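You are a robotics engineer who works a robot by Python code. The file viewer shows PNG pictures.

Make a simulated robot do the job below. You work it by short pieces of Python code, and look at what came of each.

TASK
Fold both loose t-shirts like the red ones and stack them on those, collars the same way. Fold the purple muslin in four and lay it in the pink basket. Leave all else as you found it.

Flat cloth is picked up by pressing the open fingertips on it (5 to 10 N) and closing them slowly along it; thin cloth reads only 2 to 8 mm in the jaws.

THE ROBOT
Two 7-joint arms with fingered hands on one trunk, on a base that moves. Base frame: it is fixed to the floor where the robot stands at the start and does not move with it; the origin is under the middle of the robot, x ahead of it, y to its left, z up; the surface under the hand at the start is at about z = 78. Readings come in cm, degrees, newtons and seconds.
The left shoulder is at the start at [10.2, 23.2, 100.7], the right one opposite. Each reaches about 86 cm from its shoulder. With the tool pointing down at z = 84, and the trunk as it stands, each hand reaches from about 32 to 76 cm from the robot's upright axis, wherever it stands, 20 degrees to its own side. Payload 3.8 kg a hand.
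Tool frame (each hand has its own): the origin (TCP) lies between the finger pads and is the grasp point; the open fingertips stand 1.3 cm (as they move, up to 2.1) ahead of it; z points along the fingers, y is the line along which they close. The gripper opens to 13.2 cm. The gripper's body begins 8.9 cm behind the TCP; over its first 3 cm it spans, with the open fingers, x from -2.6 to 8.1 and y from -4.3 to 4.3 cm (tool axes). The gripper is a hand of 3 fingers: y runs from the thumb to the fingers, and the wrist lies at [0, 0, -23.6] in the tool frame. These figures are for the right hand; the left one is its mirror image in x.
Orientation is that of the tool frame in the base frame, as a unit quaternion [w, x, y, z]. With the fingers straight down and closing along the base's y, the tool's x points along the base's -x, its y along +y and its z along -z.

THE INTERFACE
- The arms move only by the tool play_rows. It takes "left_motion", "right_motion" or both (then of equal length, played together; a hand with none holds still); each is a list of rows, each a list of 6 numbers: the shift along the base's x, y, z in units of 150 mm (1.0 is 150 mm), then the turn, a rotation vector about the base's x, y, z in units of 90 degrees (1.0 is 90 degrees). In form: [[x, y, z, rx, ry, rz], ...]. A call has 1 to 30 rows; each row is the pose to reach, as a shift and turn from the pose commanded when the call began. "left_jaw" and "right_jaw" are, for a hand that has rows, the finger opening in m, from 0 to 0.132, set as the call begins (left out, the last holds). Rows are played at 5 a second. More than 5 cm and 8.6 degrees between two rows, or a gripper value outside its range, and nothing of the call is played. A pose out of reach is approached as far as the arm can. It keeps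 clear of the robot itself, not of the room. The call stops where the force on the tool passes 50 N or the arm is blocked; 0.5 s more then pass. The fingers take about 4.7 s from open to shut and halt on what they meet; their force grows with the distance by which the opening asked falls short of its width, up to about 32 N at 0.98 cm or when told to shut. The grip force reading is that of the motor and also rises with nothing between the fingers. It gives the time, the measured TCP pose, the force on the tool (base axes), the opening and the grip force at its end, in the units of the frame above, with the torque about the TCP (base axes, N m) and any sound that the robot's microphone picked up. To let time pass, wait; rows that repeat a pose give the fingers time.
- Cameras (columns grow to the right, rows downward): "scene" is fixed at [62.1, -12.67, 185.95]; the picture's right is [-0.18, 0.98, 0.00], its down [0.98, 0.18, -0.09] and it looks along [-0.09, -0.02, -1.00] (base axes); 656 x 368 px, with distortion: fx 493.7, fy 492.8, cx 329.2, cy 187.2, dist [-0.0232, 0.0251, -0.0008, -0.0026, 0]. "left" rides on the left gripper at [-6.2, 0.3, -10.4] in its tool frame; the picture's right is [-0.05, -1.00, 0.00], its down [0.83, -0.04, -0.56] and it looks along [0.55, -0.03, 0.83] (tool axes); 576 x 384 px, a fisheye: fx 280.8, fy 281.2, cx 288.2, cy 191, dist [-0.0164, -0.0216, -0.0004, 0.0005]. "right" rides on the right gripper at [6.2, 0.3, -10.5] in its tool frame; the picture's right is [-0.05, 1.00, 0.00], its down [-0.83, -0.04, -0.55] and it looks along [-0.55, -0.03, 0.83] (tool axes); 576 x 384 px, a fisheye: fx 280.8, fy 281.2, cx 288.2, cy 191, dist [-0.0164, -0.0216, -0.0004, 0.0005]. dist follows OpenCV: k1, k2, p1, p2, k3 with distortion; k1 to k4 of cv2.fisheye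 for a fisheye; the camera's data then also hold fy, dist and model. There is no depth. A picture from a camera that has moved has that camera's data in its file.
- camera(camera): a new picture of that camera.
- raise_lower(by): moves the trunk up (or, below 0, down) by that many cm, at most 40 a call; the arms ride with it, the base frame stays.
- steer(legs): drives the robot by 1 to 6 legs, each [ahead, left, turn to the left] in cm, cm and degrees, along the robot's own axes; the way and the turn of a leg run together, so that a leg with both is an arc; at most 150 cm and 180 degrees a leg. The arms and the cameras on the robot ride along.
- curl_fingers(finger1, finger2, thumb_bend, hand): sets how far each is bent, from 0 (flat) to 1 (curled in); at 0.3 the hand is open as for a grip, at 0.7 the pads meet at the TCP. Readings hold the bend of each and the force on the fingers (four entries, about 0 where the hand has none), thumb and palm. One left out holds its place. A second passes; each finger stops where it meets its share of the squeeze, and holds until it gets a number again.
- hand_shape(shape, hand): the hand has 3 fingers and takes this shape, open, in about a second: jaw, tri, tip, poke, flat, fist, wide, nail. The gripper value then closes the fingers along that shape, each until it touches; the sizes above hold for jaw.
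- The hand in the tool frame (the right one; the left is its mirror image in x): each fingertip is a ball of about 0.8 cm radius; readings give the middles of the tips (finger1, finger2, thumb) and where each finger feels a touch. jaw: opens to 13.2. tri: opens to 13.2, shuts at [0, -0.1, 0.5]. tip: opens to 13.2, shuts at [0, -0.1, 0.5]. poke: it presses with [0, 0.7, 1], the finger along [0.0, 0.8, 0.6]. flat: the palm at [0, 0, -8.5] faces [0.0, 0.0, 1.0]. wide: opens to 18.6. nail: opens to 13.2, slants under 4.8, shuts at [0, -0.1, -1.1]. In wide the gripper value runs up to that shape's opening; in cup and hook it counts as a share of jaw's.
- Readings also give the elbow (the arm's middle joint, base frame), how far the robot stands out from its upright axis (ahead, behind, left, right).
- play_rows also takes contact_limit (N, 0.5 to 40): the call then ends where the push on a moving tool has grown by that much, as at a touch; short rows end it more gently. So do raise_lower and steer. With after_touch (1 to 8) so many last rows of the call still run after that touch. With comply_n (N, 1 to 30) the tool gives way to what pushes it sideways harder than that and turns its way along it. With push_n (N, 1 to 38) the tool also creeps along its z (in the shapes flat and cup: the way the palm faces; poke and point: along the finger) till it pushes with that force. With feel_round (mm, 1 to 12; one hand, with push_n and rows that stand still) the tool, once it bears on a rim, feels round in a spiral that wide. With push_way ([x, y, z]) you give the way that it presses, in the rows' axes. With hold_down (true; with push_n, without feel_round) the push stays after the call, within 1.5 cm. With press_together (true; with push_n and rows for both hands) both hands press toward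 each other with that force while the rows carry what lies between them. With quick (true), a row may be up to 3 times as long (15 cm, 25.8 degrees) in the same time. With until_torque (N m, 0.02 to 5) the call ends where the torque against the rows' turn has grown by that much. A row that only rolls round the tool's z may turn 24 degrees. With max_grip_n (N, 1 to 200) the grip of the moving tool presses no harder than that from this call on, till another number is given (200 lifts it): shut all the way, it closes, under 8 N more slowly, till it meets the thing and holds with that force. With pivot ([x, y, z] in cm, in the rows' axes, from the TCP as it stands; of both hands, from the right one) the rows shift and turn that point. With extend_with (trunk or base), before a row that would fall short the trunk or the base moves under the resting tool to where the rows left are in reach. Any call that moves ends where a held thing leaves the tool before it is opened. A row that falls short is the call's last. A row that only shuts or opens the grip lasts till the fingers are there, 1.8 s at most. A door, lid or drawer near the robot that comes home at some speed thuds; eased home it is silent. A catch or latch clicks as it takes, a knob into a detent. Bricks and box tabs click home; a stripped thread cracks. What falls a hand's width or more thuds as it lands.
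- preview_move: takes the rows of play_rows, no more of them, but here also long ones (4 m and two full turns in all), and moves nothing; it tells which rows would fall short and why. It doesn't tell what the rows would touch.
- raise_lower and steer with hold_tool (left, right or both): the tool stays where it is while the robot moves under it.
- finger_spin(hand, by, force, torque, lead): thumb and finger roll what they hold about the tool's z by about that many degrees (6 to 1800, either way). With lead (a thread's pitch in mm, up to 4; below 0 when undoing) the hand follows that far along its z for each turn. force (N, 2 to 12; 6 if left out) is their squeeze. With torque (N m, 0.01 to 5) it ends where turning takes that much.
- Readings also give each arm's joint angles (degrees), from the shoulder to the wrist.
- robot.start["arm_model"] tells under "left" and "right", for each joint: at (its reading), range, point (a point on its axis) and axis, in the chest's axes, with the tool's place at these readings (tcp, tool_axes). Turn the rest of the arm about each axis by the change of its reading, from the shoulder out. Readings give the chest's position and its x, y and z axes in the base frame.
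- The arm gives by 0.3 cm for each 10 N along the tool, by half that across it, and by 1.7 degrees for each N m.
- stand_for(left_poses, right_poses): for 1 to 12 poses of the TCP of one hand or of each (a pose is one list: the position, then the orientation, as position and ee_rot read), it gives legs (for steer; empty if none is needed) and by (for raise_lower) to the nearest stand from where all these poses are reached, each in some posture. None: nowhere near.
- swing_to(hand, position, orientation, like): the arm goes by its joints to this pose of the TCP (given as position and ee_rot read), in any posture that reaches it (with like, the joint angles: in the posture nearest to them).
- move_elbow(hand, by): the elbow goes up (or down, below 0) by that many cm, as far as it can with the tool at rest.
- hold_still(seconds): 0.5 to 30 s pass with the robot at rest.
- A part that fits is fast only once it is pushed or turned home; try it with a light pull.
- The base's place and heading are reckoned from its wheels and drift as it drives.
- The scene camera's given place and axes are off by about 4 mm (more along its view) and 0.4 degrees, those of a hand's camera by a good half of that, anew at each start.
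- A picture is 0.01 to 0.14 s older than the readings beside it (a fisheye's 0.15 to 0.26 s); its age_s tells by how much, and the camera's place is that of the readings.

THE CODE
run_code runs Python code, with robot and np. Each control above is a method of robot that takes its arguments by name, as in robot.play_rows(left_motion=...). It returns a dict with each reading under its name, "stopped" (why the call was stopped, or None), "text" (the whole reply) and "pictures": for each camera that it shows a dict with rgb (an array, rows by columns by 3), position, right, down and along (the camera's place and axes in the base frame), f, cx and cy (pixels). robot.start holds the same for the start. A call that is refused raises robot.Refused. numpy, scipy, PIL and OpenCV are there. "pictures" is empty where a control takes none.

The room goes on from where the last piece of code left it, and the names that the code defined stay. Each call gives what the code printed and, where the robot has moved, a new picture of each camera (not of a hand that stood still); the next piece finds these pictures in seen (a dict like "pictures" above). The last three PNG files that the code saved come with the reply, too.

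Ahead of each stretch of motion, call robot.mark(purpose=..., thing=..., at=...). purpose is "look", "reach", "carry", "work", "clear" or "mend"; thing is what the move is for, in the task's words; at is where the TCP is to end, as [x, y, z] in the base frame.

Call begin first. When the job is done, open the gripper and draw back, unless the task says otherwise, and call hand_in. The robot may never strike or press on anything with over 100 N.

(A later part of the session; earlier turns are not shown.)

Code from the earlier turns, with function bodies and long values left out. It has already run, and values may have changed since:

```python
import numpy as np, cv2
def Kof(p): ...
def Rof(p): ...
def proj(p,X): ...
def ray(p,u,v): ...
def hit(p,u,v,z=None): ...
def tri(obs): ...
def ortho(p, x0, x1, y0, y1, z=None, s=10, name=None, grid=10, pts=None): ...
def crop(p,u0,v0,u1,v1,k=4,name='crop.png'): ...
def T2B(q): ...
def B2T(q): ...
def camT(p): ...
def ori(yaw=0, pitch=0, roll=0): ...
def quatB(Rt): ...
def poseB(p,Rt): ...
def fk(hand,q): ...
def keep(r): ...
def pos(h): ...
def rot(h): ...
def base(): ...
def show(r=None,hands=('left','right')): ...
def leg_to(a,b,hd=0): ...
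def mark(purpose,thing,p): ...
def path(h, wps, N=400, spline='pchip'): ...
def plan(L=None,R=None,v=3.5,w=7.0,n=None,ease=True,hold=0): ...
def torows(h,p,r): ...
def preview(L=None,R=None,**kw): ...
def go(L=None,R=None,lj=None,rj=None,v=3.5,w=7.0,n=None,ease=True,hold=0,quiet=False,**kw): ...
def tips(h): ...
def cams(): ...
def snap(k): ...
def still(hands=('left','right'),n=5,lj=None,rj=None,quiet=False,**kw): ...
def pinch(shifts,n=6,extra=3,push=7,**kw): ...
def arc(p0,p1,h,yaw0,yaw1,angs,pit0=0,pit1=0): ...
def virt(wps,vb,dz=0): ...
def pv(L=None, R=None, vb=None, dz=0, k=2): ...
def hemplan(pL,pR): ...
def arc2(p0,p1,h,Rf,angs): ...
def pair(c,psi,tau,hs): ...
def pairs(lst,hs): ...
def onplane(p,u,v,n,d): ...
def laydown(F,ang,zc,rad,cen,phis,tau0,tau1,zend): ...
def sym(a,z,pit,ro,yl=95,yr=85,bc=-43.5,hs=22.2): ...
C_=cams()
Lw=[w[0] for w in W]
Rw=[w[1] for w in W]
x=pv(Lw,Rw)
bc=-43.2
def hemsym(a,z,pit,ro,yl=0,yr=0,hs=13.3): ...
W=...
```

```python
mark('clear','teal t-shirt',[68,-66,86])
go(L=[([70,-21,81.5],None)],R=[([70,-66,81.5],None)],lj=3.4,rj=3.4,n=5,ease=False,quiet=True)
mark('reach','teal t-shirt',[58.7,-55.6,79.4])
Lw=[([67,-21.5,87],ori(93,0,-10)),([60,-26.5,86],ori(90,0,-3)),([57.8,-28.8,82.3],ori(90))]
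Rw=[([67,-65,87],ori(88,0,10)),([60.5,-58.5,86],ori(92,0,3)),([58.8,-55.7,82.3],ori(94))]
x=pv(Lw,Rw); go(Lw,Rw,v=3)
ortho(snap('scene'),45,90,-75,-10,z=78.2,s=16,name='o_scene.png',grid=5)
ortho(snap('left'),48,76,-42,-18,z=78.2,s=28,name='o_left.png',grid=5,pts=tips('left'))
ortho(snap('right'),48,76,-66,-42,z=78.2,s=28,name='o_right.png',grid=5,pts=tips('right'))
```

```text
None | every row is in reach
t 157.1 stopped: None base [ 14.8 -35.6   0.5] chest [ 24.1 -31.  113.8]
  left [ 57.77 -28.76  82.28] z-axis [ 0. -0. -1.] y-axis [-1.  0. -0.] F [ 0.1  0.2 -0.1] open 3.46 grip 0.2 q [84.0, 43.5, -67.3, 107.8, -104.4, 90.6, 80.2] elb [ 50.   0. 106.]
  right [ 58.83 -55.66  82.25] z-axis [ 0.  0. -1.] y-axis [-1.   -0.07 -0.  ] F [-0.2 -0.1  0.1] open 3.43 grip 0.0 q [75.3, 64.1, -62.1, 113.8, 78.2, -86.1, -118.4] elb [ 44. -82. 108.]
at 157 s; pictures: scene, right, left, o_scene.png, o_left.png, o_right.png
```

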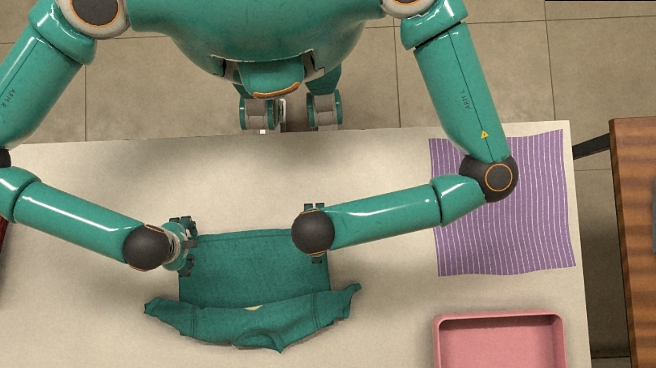

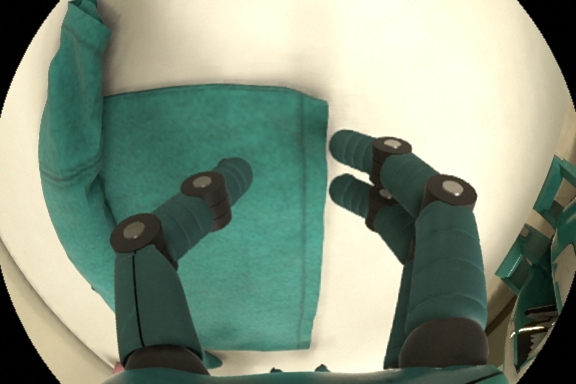

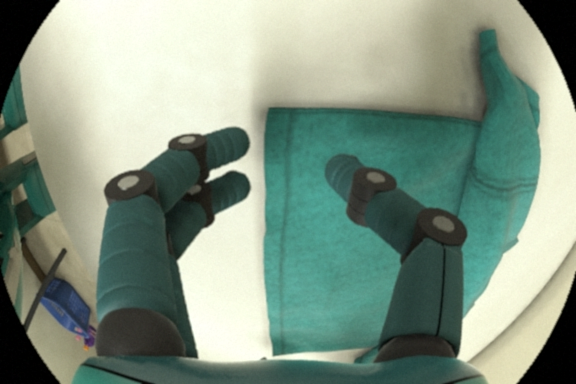

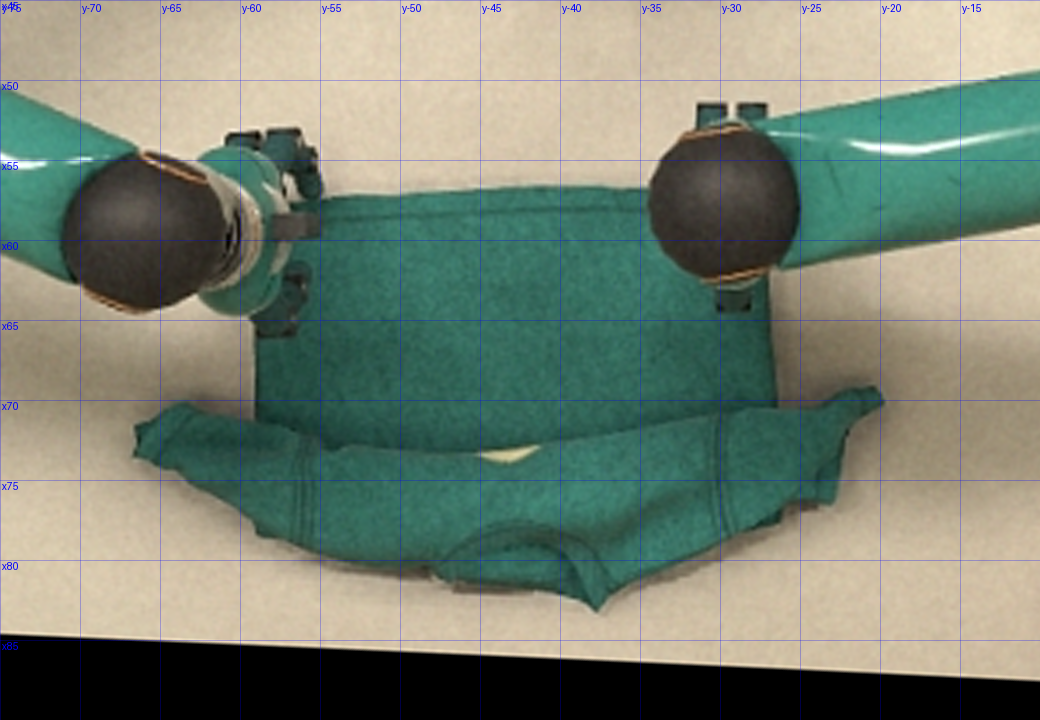

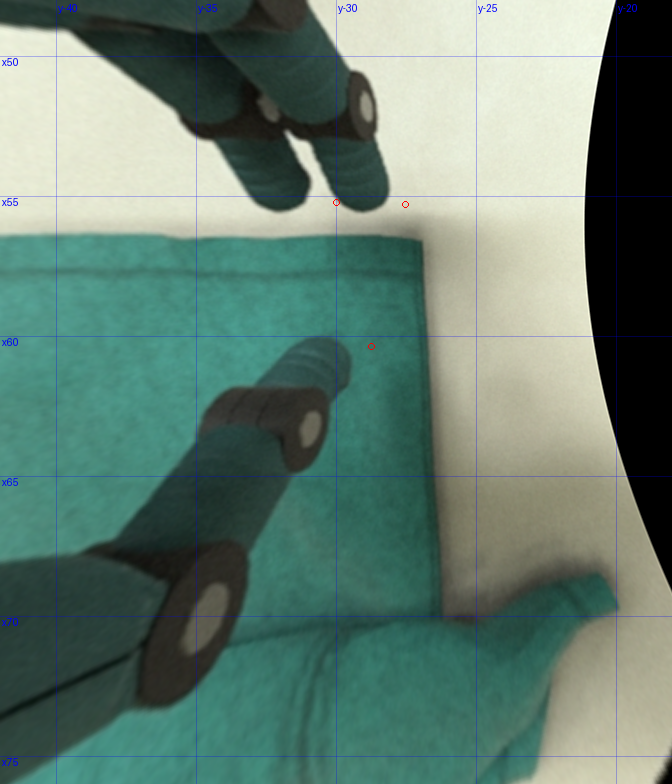

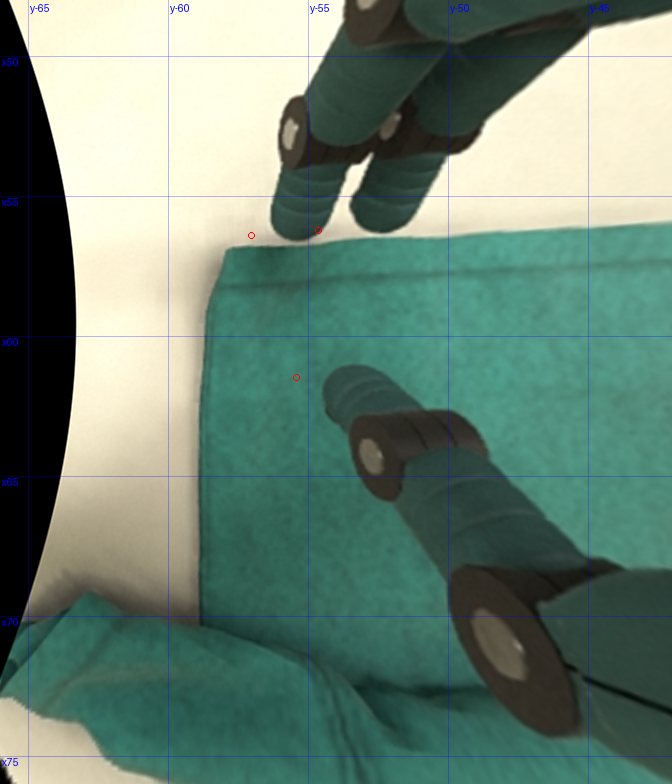

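```python
go(L=[([58.6,-28.9,80.0],None)],R=[([58.9,-56.3,80.0],None)],n=3,quiet=True)
still(n=6,push_n=7)
r=pinch({'left':[1.0,0,0],'right':[1.0,0,0]},n=5,extra=3,push=7)
```

```text
t 159.5 stopped: None base [ 14.8 -35.6   0.5] chest [ 24.  -31.1 113.9]
  left [ 58.66 -28.93  79.11] z-axis [ 0.01 -0.   -1.  ] y-axis [-1.    0.   -0.01] F [0.3 1.2 9.7] open 3.5 grip 0.1 q [81.8, 41.7, -69.3, 103.8, -107.9, 87.6, 77.9] elb [ 50.  -0. 105.]
  right [ 58.92 -56.34  79.37] z-axis [ 0.  0. -1.] y-axis [-1.   -0.07 -0.  ] F [-0.5 -1.6  7.4] open 3.46 grip 0.0 q [72.4, 63.4, -63.5, 111.8, 75.1, -83.2, -120.0] elb [ 43. -82. 107.]
t 161.6 stopped: None base [ 14.8 -35.6   0.4] chest [ 24.1 -31.  113.8]
  left [ 59.65 -29.    79.14] z-axis [ 0. -0. -1.] y-axis [-1.  0. -0.] F [ 0.4 -0.3  4.8] open 0.0 grip 31.7 q [82.3, 41.2, -69.0, 101.6, -107.4, 87.4, 76.1] elb [ 50.  -1. 105.]
  right [ 60.   -56.31  79.39] z-axis [ 0.01  0.01 -1.  ] y-axis [-1.   -0.07 -0.01] F [-0.2 -0.5  7.2] open 0.0 grip 32.3 q [73.0, 62.7, -63.3, 109.7, 75.3, -83.2, -121.4] elb [ 44. -81. 107.]
left [[-1.21, 0.35, 0.57], [1.14, 0.45, 0.53], [0.02, -1.01, 0.31]] [0.0, 0.1, 0.0, 0.0, 0.0, 0.0]
right [[1.22, 0.49, 0.57], [-1.27, 0.39, 0.59], [-0.04, -1.21, 0.39]] [0.0, 0.2, 0.0, 0.0, 0.1, 0.0]
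at 162 s; pictures: scene, right, left
```

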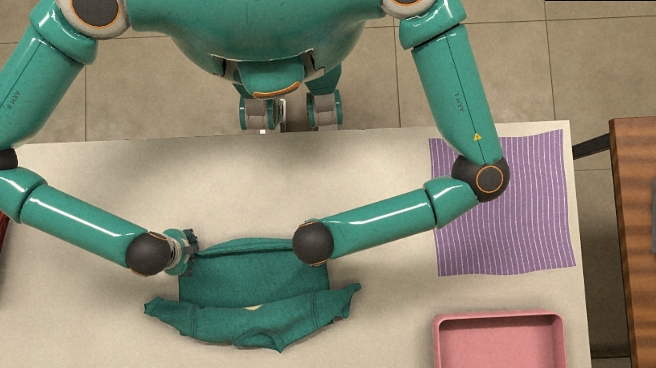

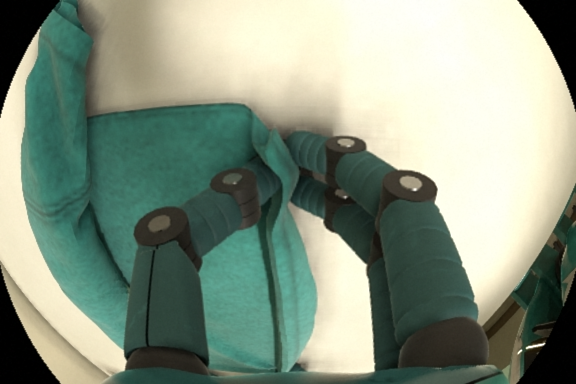

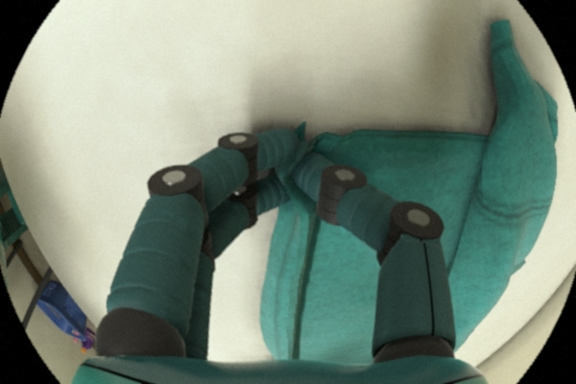

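```python
bc=-42.65
def hs_(a,z,pit,ro,hs=13.75,b=None): 
    b=bc if b is None else b
    return ([a,b+hs,z],ori(90,pit,-ro)),([a,b-hs,z],ori(90,pit,ro))
ok=None
for ro in(30,38,46,55):
    W=[hs_(59.5,90,0,ro*.15),hs_(56,104,0,ro*.5),hs_(49,117,0,ro*.85),hs_(43,124,0,ro)]
    W2=W+[hs_(42,121,0,ro),hs_(52,113,0,ro*.8)]
    x=pv([w[0] for w in W2],[w[1] for w in W2])
    if 'fall short' not in x['text']: ok=ro;break
print(ok)
if ok:
    mark('work','teal t-shirt',[43,-56.4,124])
    go([w[0] for w in W],[w[1] for w in W],v=3.2,hold=3)
```

```text
None | every row is in reach
30
t 166.4 stopped: None base [ 14.8 -35.6   0.5] chest [ 24.  -31.1 113.9]
  left [ 42.93 -28.85 123.8 ] z-axis [-0.01 -0.5  -0.87] y-axis [-1.    0.    0.01] F [ 0.4 -0.5 -0.4] open 0.0 grip 32.0 q [112.1, 62.9, -26.1, 118.6, -49.6, 96.1, 100.4] elb [ 46.   6. 125.]
  right [ 42.88 -56.45 123.71] z-axis [-0.01  0.5  -0.87] y-axis [-1.   -0.    0.01] F [-0.4  0.6 -0.1] open 0.0 grip 32.1 q [98.6, 96.3, -23.3, 116.3, 147.0, -98.6, -109.7] elb [ 32. -88. 125.]
at 167 s; pictures: scene, right, left
```

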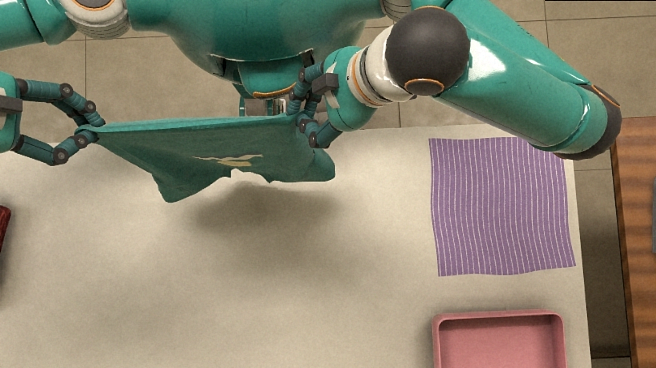

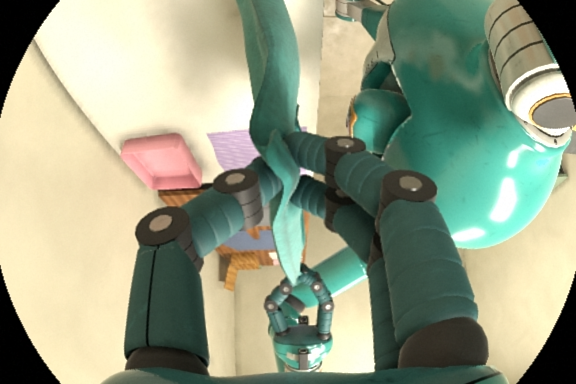

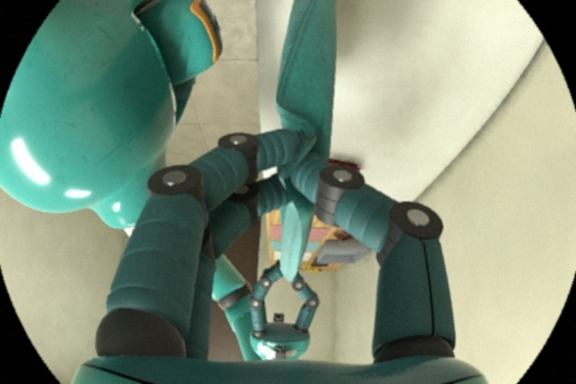

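```python
ims=[snap('scene')['rgb'].astype(float) for _ in range(3)]
sc=dict(snap('scene')); sc['rgb']=np.clip((np.mean(ims,0)/255)**0.7*255*1.1,0,255).astype(np.uint8)
crop(sc,70,95,350,250,5,'c1.png')
for n_,(u,v) in dict(neckR=(228,178),neckL=(270,183),slR=(168,202),slL=(333,178)).items(): print(n_,hit(sc,u,v,81).round(1),hit(sc,u,v,88).round(1))
```

```text
neckR [ 45.5 -47.2  81. ] [ 46.3 -45.8  88. ]
neckL [ 46.9 -38.3  81. ] [ 47.6 -37.5  88. ]
slR [ 50.  -60.1  81. ] [ 50.5 -57.9  88. ]
slL [ 46.4 -24.8  81. ] [ 47.2 -24.9  88. ]
at 169 s; pictures: c1.png
```

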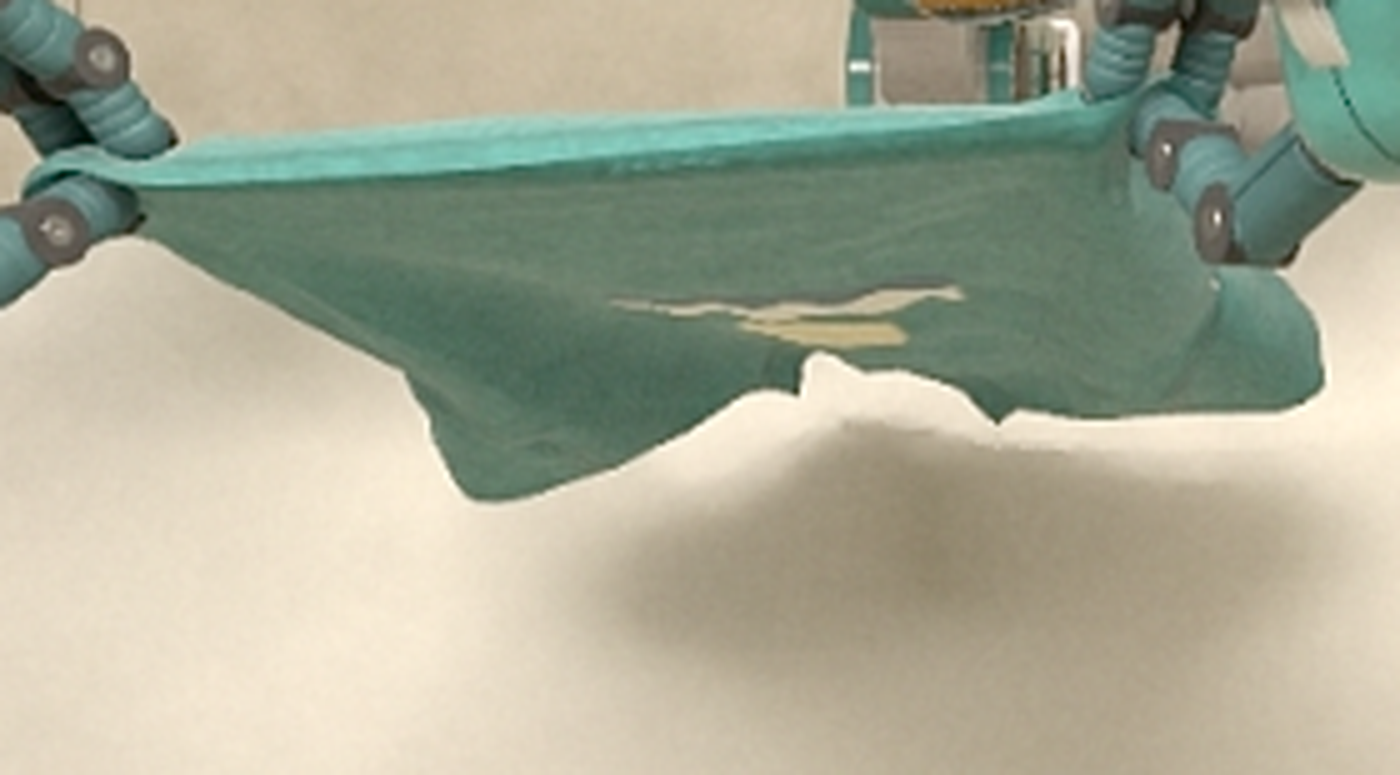

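```python
W=[hs_(39,122.5,0,30),hs_(44,119.8,0,30),hs_(52,118,3,28),hs_(60,114.5,8,25)]
x=pv([w[0] for w in W],[w[1] for w in W])
if 'fall short' not in x['text']:
    mark('work','teal t-shirt',[84,-56.4,81])
    go([w[0] for w in W],[w[1] for w in W],v=2.2)
    sc=dict(snap('scene')); sc['rgb']=np.clip((sc['rgb']/255)**0.75*255*1.05,0,255).astype(np.uint8)
    ortho(sc,32,75,-80,-10,z=78.2,s=16,name='o_scene.png',grid=5)
```

```text
None | every row is in reach
t 172.4 stopped: None base [ 14.8 -35.6   0.5] chest [ 24.1 -31.  113.8]
  left [ 60.01 -28.9  114.4 ] z-axis [ 0.15 -0.42 -0.9 ] y-axis [-0.99 -0.06 -0.13] F [ 0.5 -0.7 -0.4] open 0.0 grip 32.0 q [101.7, 58.2, -38.1, 106.9, -75.7, 95.0, 78.3] elb [ 48.   5. 119.]
  right [ 60.01 -56.4  114.49] z-axis [ 0.14  0.42 -0.9 ] y-axis [-0.99  0.06 -0.13] F [-0.2  0.3 -0.2] open 0.0 grip 31.7 q [93.4, 82.1, -36.2, 106.5, 116.7, -93.2, -122.3] elb [ 39. -85. 121.]
at 173 s; pictures: scene, right, left, o_scene.png
```

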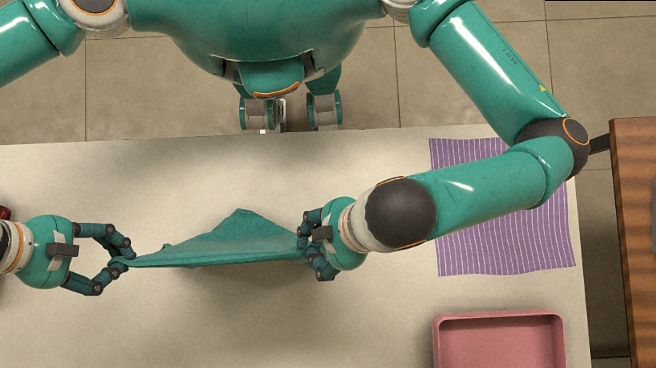

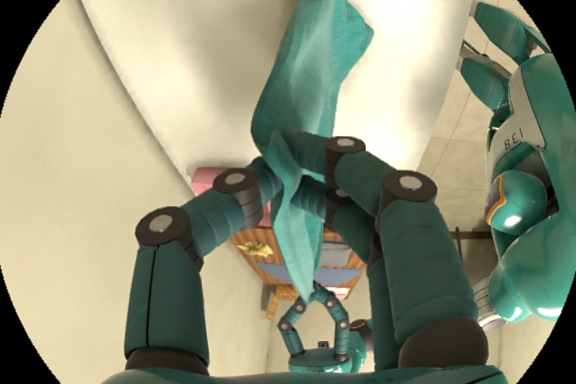

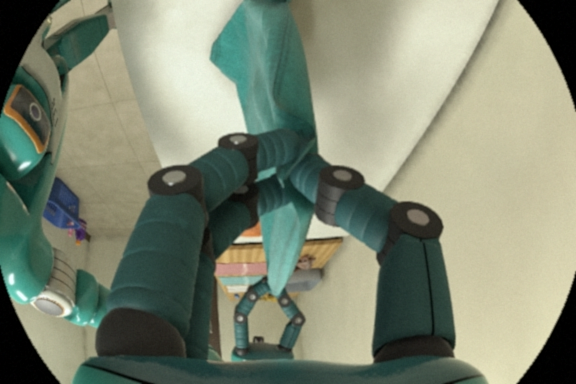

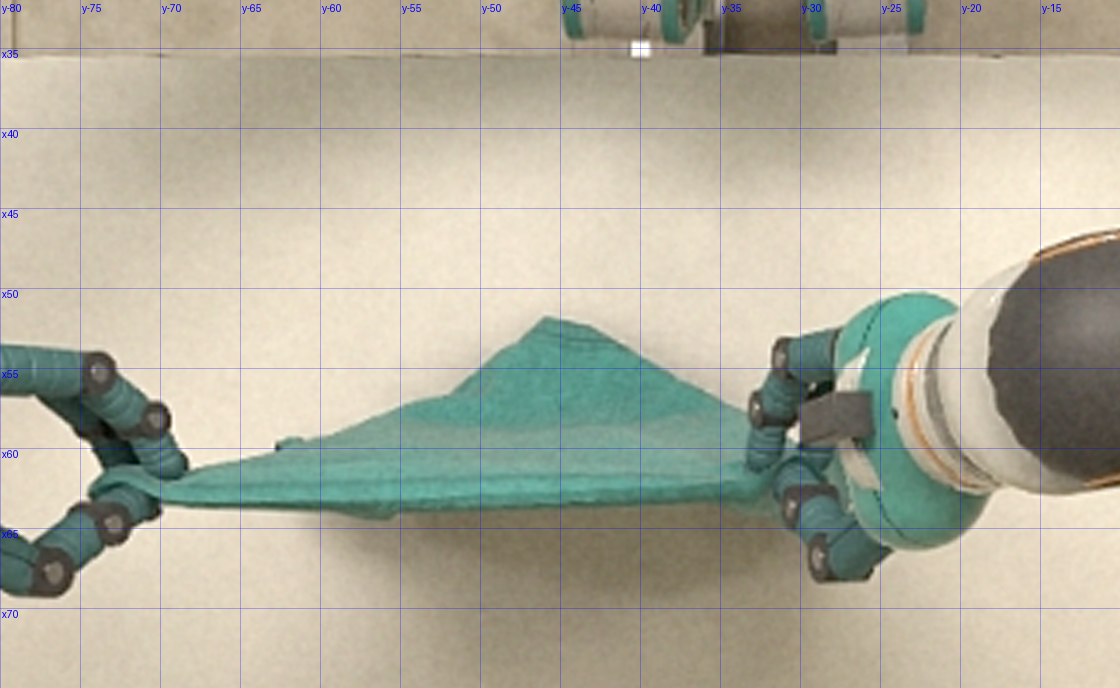

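```python
mark('mend','teal t-shirt',[31,-56.7,124])
W=[hs_(53,121,3,28,b=-39.5),hs_(44,124.5,0,30,b=-35.7)]
x=pv([w[0] for w in W],[w[1] for w in W])
if 'fall short' not in x['text']:
    go([w[0] for w in W],[w[1] for w in W],v=3,quiet=True)
    r=keep(robot.steer(legs=[leg_to(1.5,-43,0)])); show()
```

```text
None | every row is in reach
t 178.0 stopped: None base [  1.4 -42.9  -0.1] chest [ 12.7 -41.1 113.9]
  left [ 30.85 -29.46 124.56] z-axis [-0.01 -0.5  -0.87] y-axis [-1.    0.01  0.  ] F [ 0.2 -0.4 -0.5] open 0.0 grip 32.1 q [105.4, 74.1, -20.5, 116.0, -43.6, 100.8, 89.6] elb [ 29.   3. 124.]
  right [ 30.56 -56.95 124.44] z-axis [ 0.    0.5  -0.87] y-axis [-1.    0.01  0.  ] F [-0.1  0.  -0.3] open 0.0 grip 31.7 q [110.2, 81.2, -29.6, 116.8, 139.8, -95.7, -95.7] elb [ 25. -91. 126.]
at 178 s; pictures: scene, right, left
```

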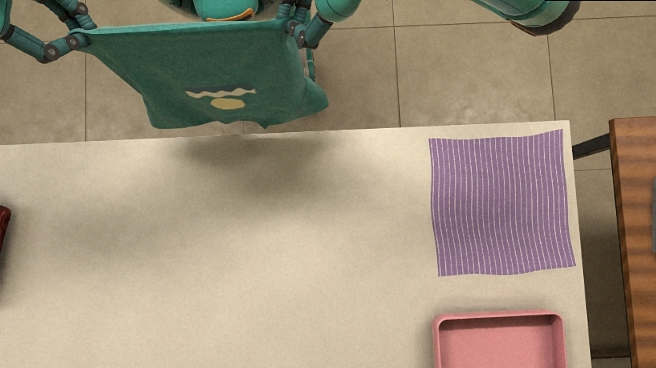

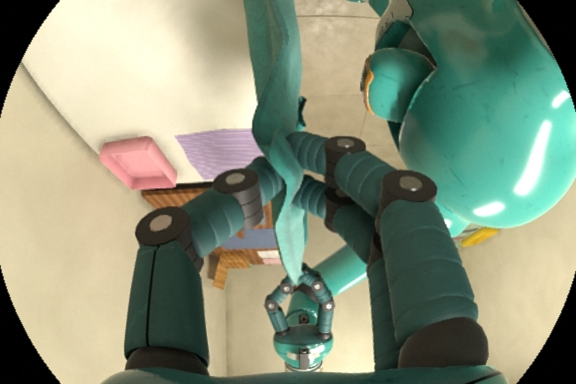

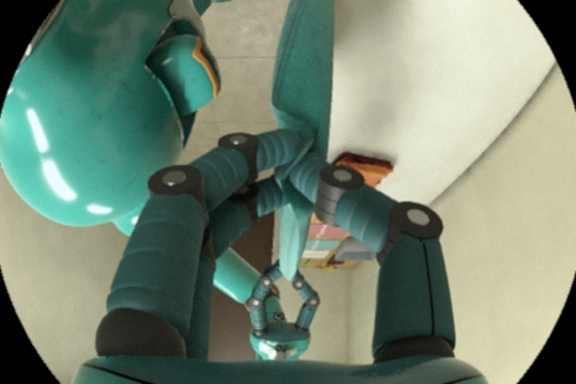

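```python
bc=-43.1
W=[hs_(28.5,119,0,28),hs_(29.5,107,0,24),hs_(40,102,0,18),hs_(53,95,0,10),hs_(61,87,0,5)]
x=pv([w[0] for w in W],[w[1] for w in W])
if 'fall short' not in x['text']:
    mark('work','teal t-shirt',[82,-56.8,81])
    go([w[0] for w in W],[w[1] for w in W],v=3)
    sc=dict(snap('scene')); sc['rgb']=np.clip((sc['rgb']/255)**0.75*255*1.05,0,255).astype(np.uint8)
    ortho(sc,22,75,-80,-10,z=78.2,s=16,name='o_scene.png',grid=5)
```

```text
None | every row is in reach
t 186.0 stopped: None base [  1.4 -42.9  -0.1] chest [ 12.7 -41.2 113.9]
  left [ 60.91 -29.42  86.96] z-axis [ 0.   -0.09 -1.  ] y-axis [-1. -0. -0.] F [ 0.1 -0.2 -0.5] open 0.0 grip 32.1 q [87.9, 42.6, -56.8, 71.1, -99.9, 91.2, 44.8] elb [ 38.  -8. 109.]
  right [ 60.92 -56.91  86.95] z-axis [-0.    0.09 -1.  ] y-axis [-1. -0.  0.] F [-0.4  0.1 -0.2] open 0.0 grip 32.2 q [91.1, 43.9, -63.1, 70.5, 84.9, -87.6, -135.7] elb [ 38. -78. 110.]
at 187 s; pictures: scene, right, left, o_scene.png
```

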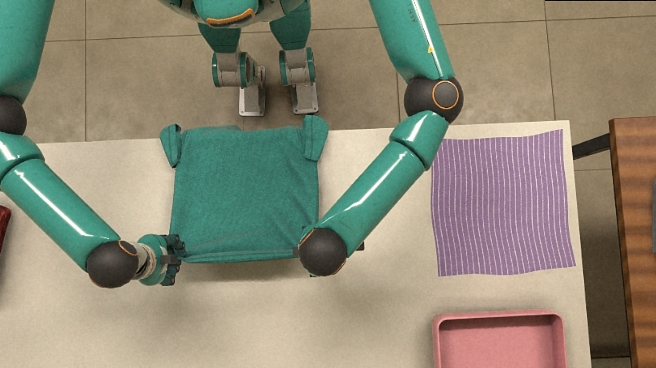

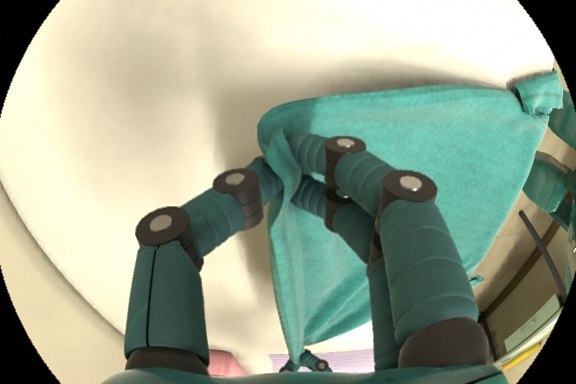

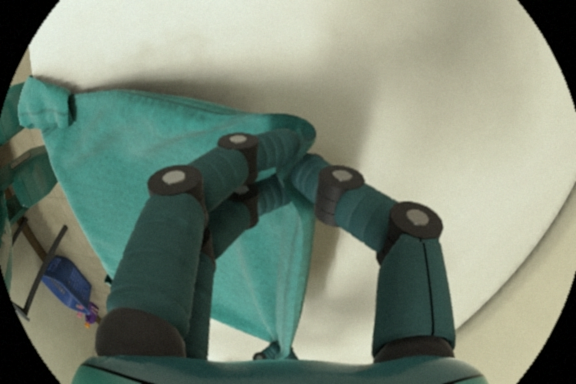

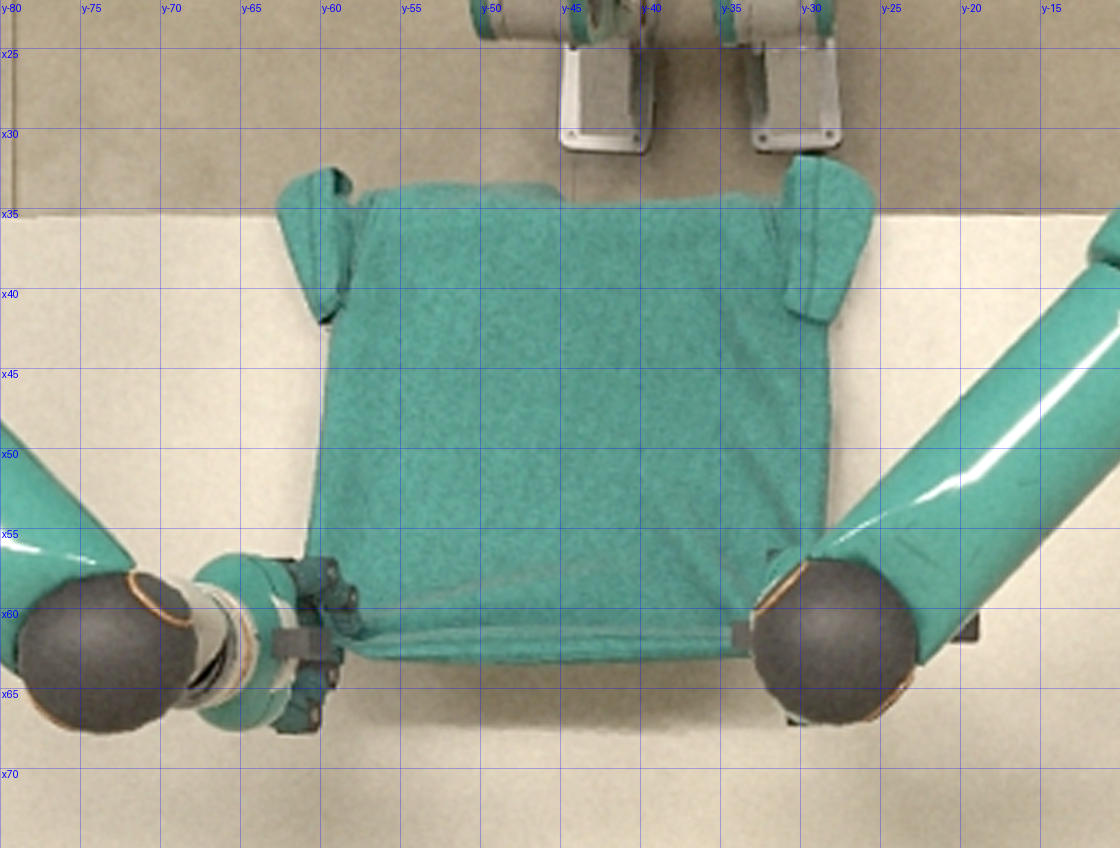

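```python
r=keep(robot.steer(legs=[leg_to(21.5,-43,0)])); show()
def bright(p,g=.75,k=1.05):
    q=dict(p); q['rgb']=np.clip((p['rgb']/255)**g*255*k,0,255).astype(np.uint8); return q
ortho(bright(snap('scene')),30,90,-80,-10,z=78.2,s=16,name='o_scene.png',grid=5)
```

```text
t 188.9 stopped: None base [ 21.3 -43.2   0.1] chest [ 32.2 -36.8 113.9]
  left [ 80.97 -29.45  87.02] z-axis [ 0.   -0.09 -1.  ] y-axis [-1. -0. -0.] F [ 0.3 -0.3 -0.3] open 0.0 grip 32.6 q [87.9, 42.7, -56.8, 71.3, -99.9, 91.1, 45.0] elb [ 58.  -9. 109.]
  right [ 80.99 -57.    86.99] z-axis [ 0.    0.09 -1.  ] y-axis [-1. -0. -0.] F [-0.2 -0.2  0.2] open 0.0 grip 31.8 q [91.1, 44.0, -63.1, 70.7, 84.8, -87.6, -135.6] elb [ 58. -78. 110.]
at 189 s; pictures: scene, right, left, o_scene.png
```

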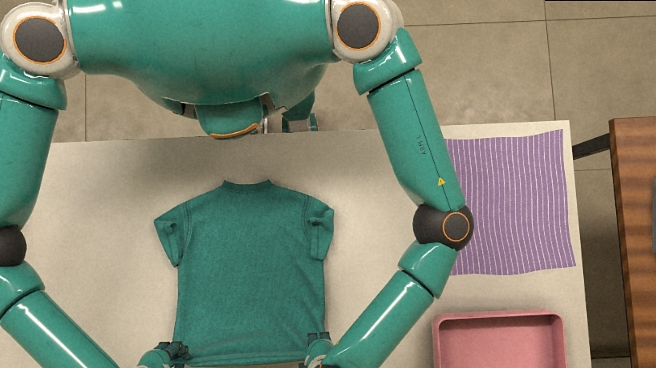

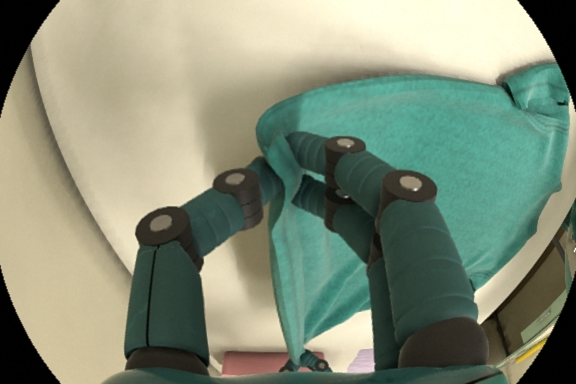

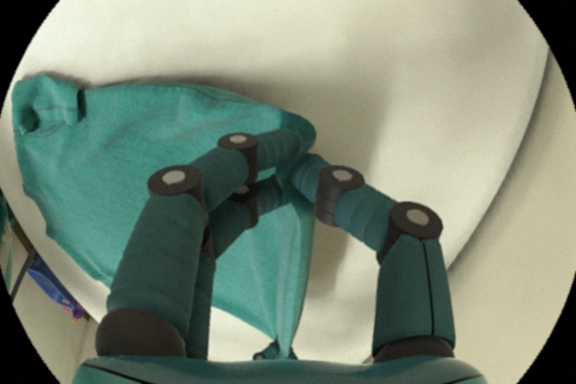

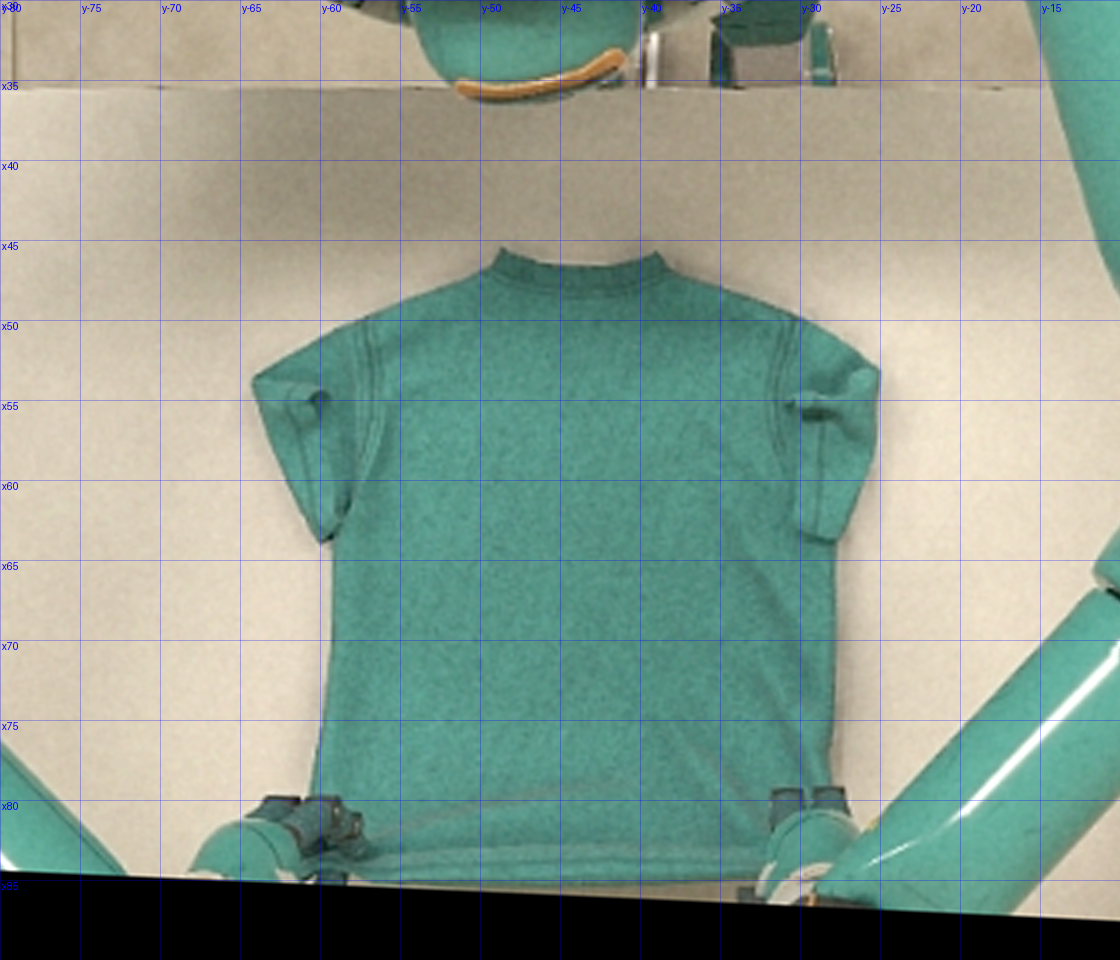

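```python
bc=-43.2
W=[hs_(83,84,3,3),hs_(84.2,80.5,6,0)]
W2=[hs_(85.6,80.6,10,0),hs_(89,80.8,16,0),hs_(91.5,81.2,22,0),hs_(89,86,20,0)]
x=pv([w[0] for w in W+W2],[w[1] for w in W+W2])
if 'fall short' not in x['text']:
    go([w[0] for w in W],[w[1] for w in W],v=2,quiet=True)
    mark('clear','teal t-shirt',[89,-57,86])
    go([W2[0][0]],[W2[0][1]],lj=3.2,rj=3.2,n=4,ease=False,quiet=True)
    go([w[0] for w in W2[1:]],[w[1] for w in W2[1:]],v=1.8)
    ortho(snap('left'),45,100,-50,-15,z=78.2,s=18,name='o_left.png',grid=5)
    ortho(snap('right'),45,100,-70,-35,z=78.2,s=18,name='o_right.png',grid=5)
```

```text
None | every row is in reach
t 194.1 stopped: None base [ 21.4 -43.2   0.1] chest [ 32.3 -36.8 113.9]
  left [ 88.95 -29.44  86.02] z-axis [ 0.34 -0.   -0.94] y-axis [-0.94  0.   -0.34] F [ 0.3  0.1 -0.3] open 3.25 grip 0.0 q [89.1, 40.7, -62.0, 69.9, -116.5, 76.7, 48.0] elb [ 58. -10. 109.]
  right [ 88.91 -57.01  85.98] z-axis [ 0.35  0.   -0.94] y-axis [-0.94 -0.   -0.35] F [0.6 0.1 0. ] open 3.33 grip 0.0 q [92.1, 41.8, -68.2, 69.8, 67.4, -73.3, -130.7] elb [ 58. -77. 110.]
at 194 s; pictures: scene, right, left, o_left.png, o_right.png
```

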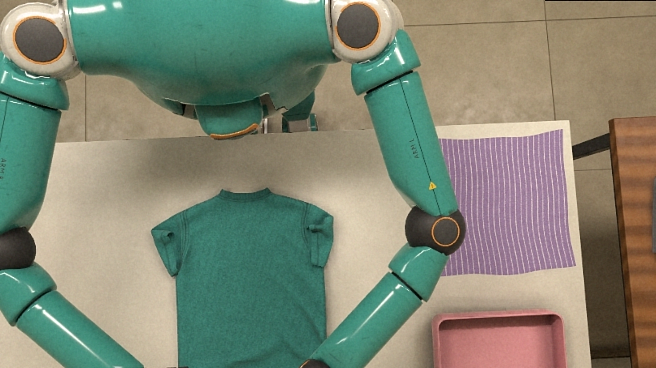

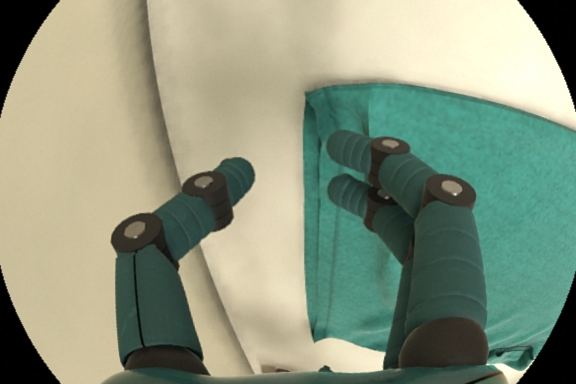

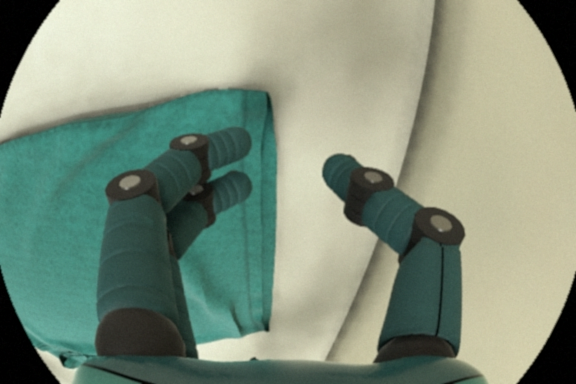

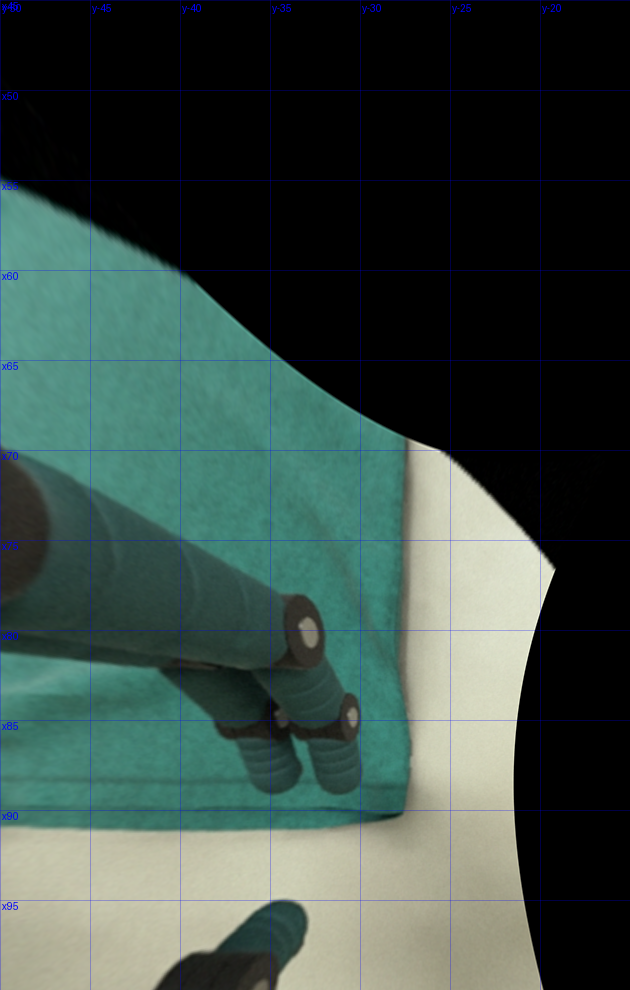

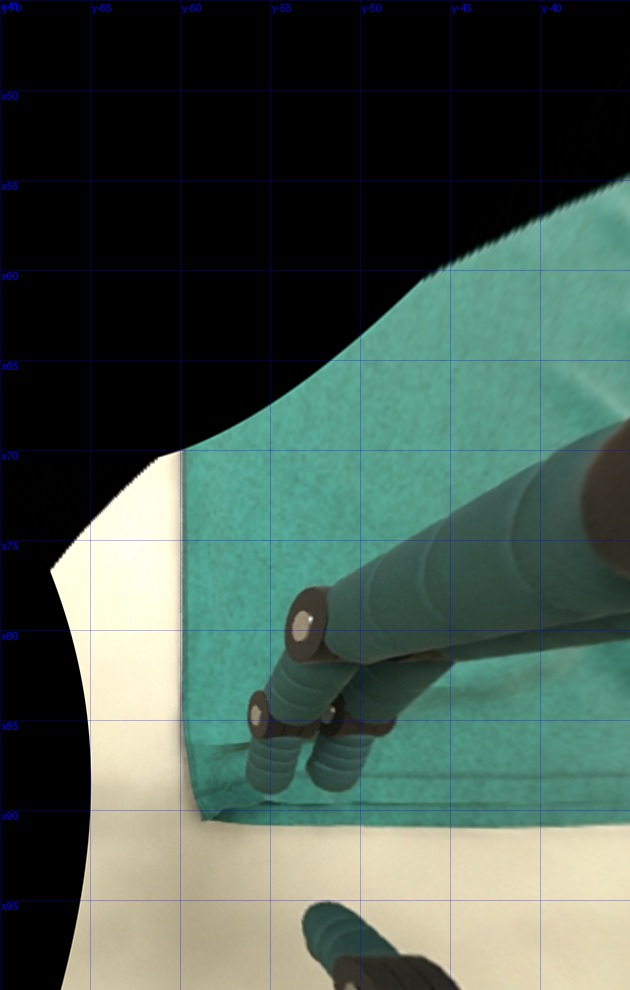

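```python
ortho(bright(snap('scene')),42,75,-70,-18,z=78.5,s=24,name='o_scene.png',grid=5)
mark('work','teal t-shirt',[60.5,-67,80.5])
Lw=[([74,-33,86],ori(90,8,0)),([60.5,-34.5,83],ori(90,0,0))]; Rw=[([74,-53.5,86],ori(90,8,0)),([60.5,-53,83],ori(90,0,0))]
x=pv(Lw,Rw); go(Lw,Rw,v=3.5)
crop(bright(snap('left')),170,30,430,290,4,'c1.png'); crop(bright(snap('right')),170,30,430,290,4,'c2.png')
```

```text
None | every row is in reach
t 196.7 stopped: None base [ 21.4 -43.2   0.1] chest [ 32.2 -36.8 113.9]
  left [ 60.52 -34.49  83.  ] z-axis [ 0.    0.01 -1.  ] y-axis [-1. -0. -0.] F [ 0.4  0.2 -0.3] open 3.25 grip 0.0 q [78.3, 46.3, -62.4, 118.3, -106.6, 95.9, 85.6] elb [ 55.  -5. 105.]
  right [ 60.59 -53.03  83.01] z-axis [ 0. -0. -1.] y-axis [-1.    0.01 -0.  ] F [-0.2 -0.2 -0.1] open 3.33 grip 0.0 q [82.7, 50.2, -68.2, 119.0, 76.4, -90.3, -94.5] elb [ 55. -82. 107.]
at 197 s; pictures: scene, right, left, o_scene.png, c1.png, c2.png
```

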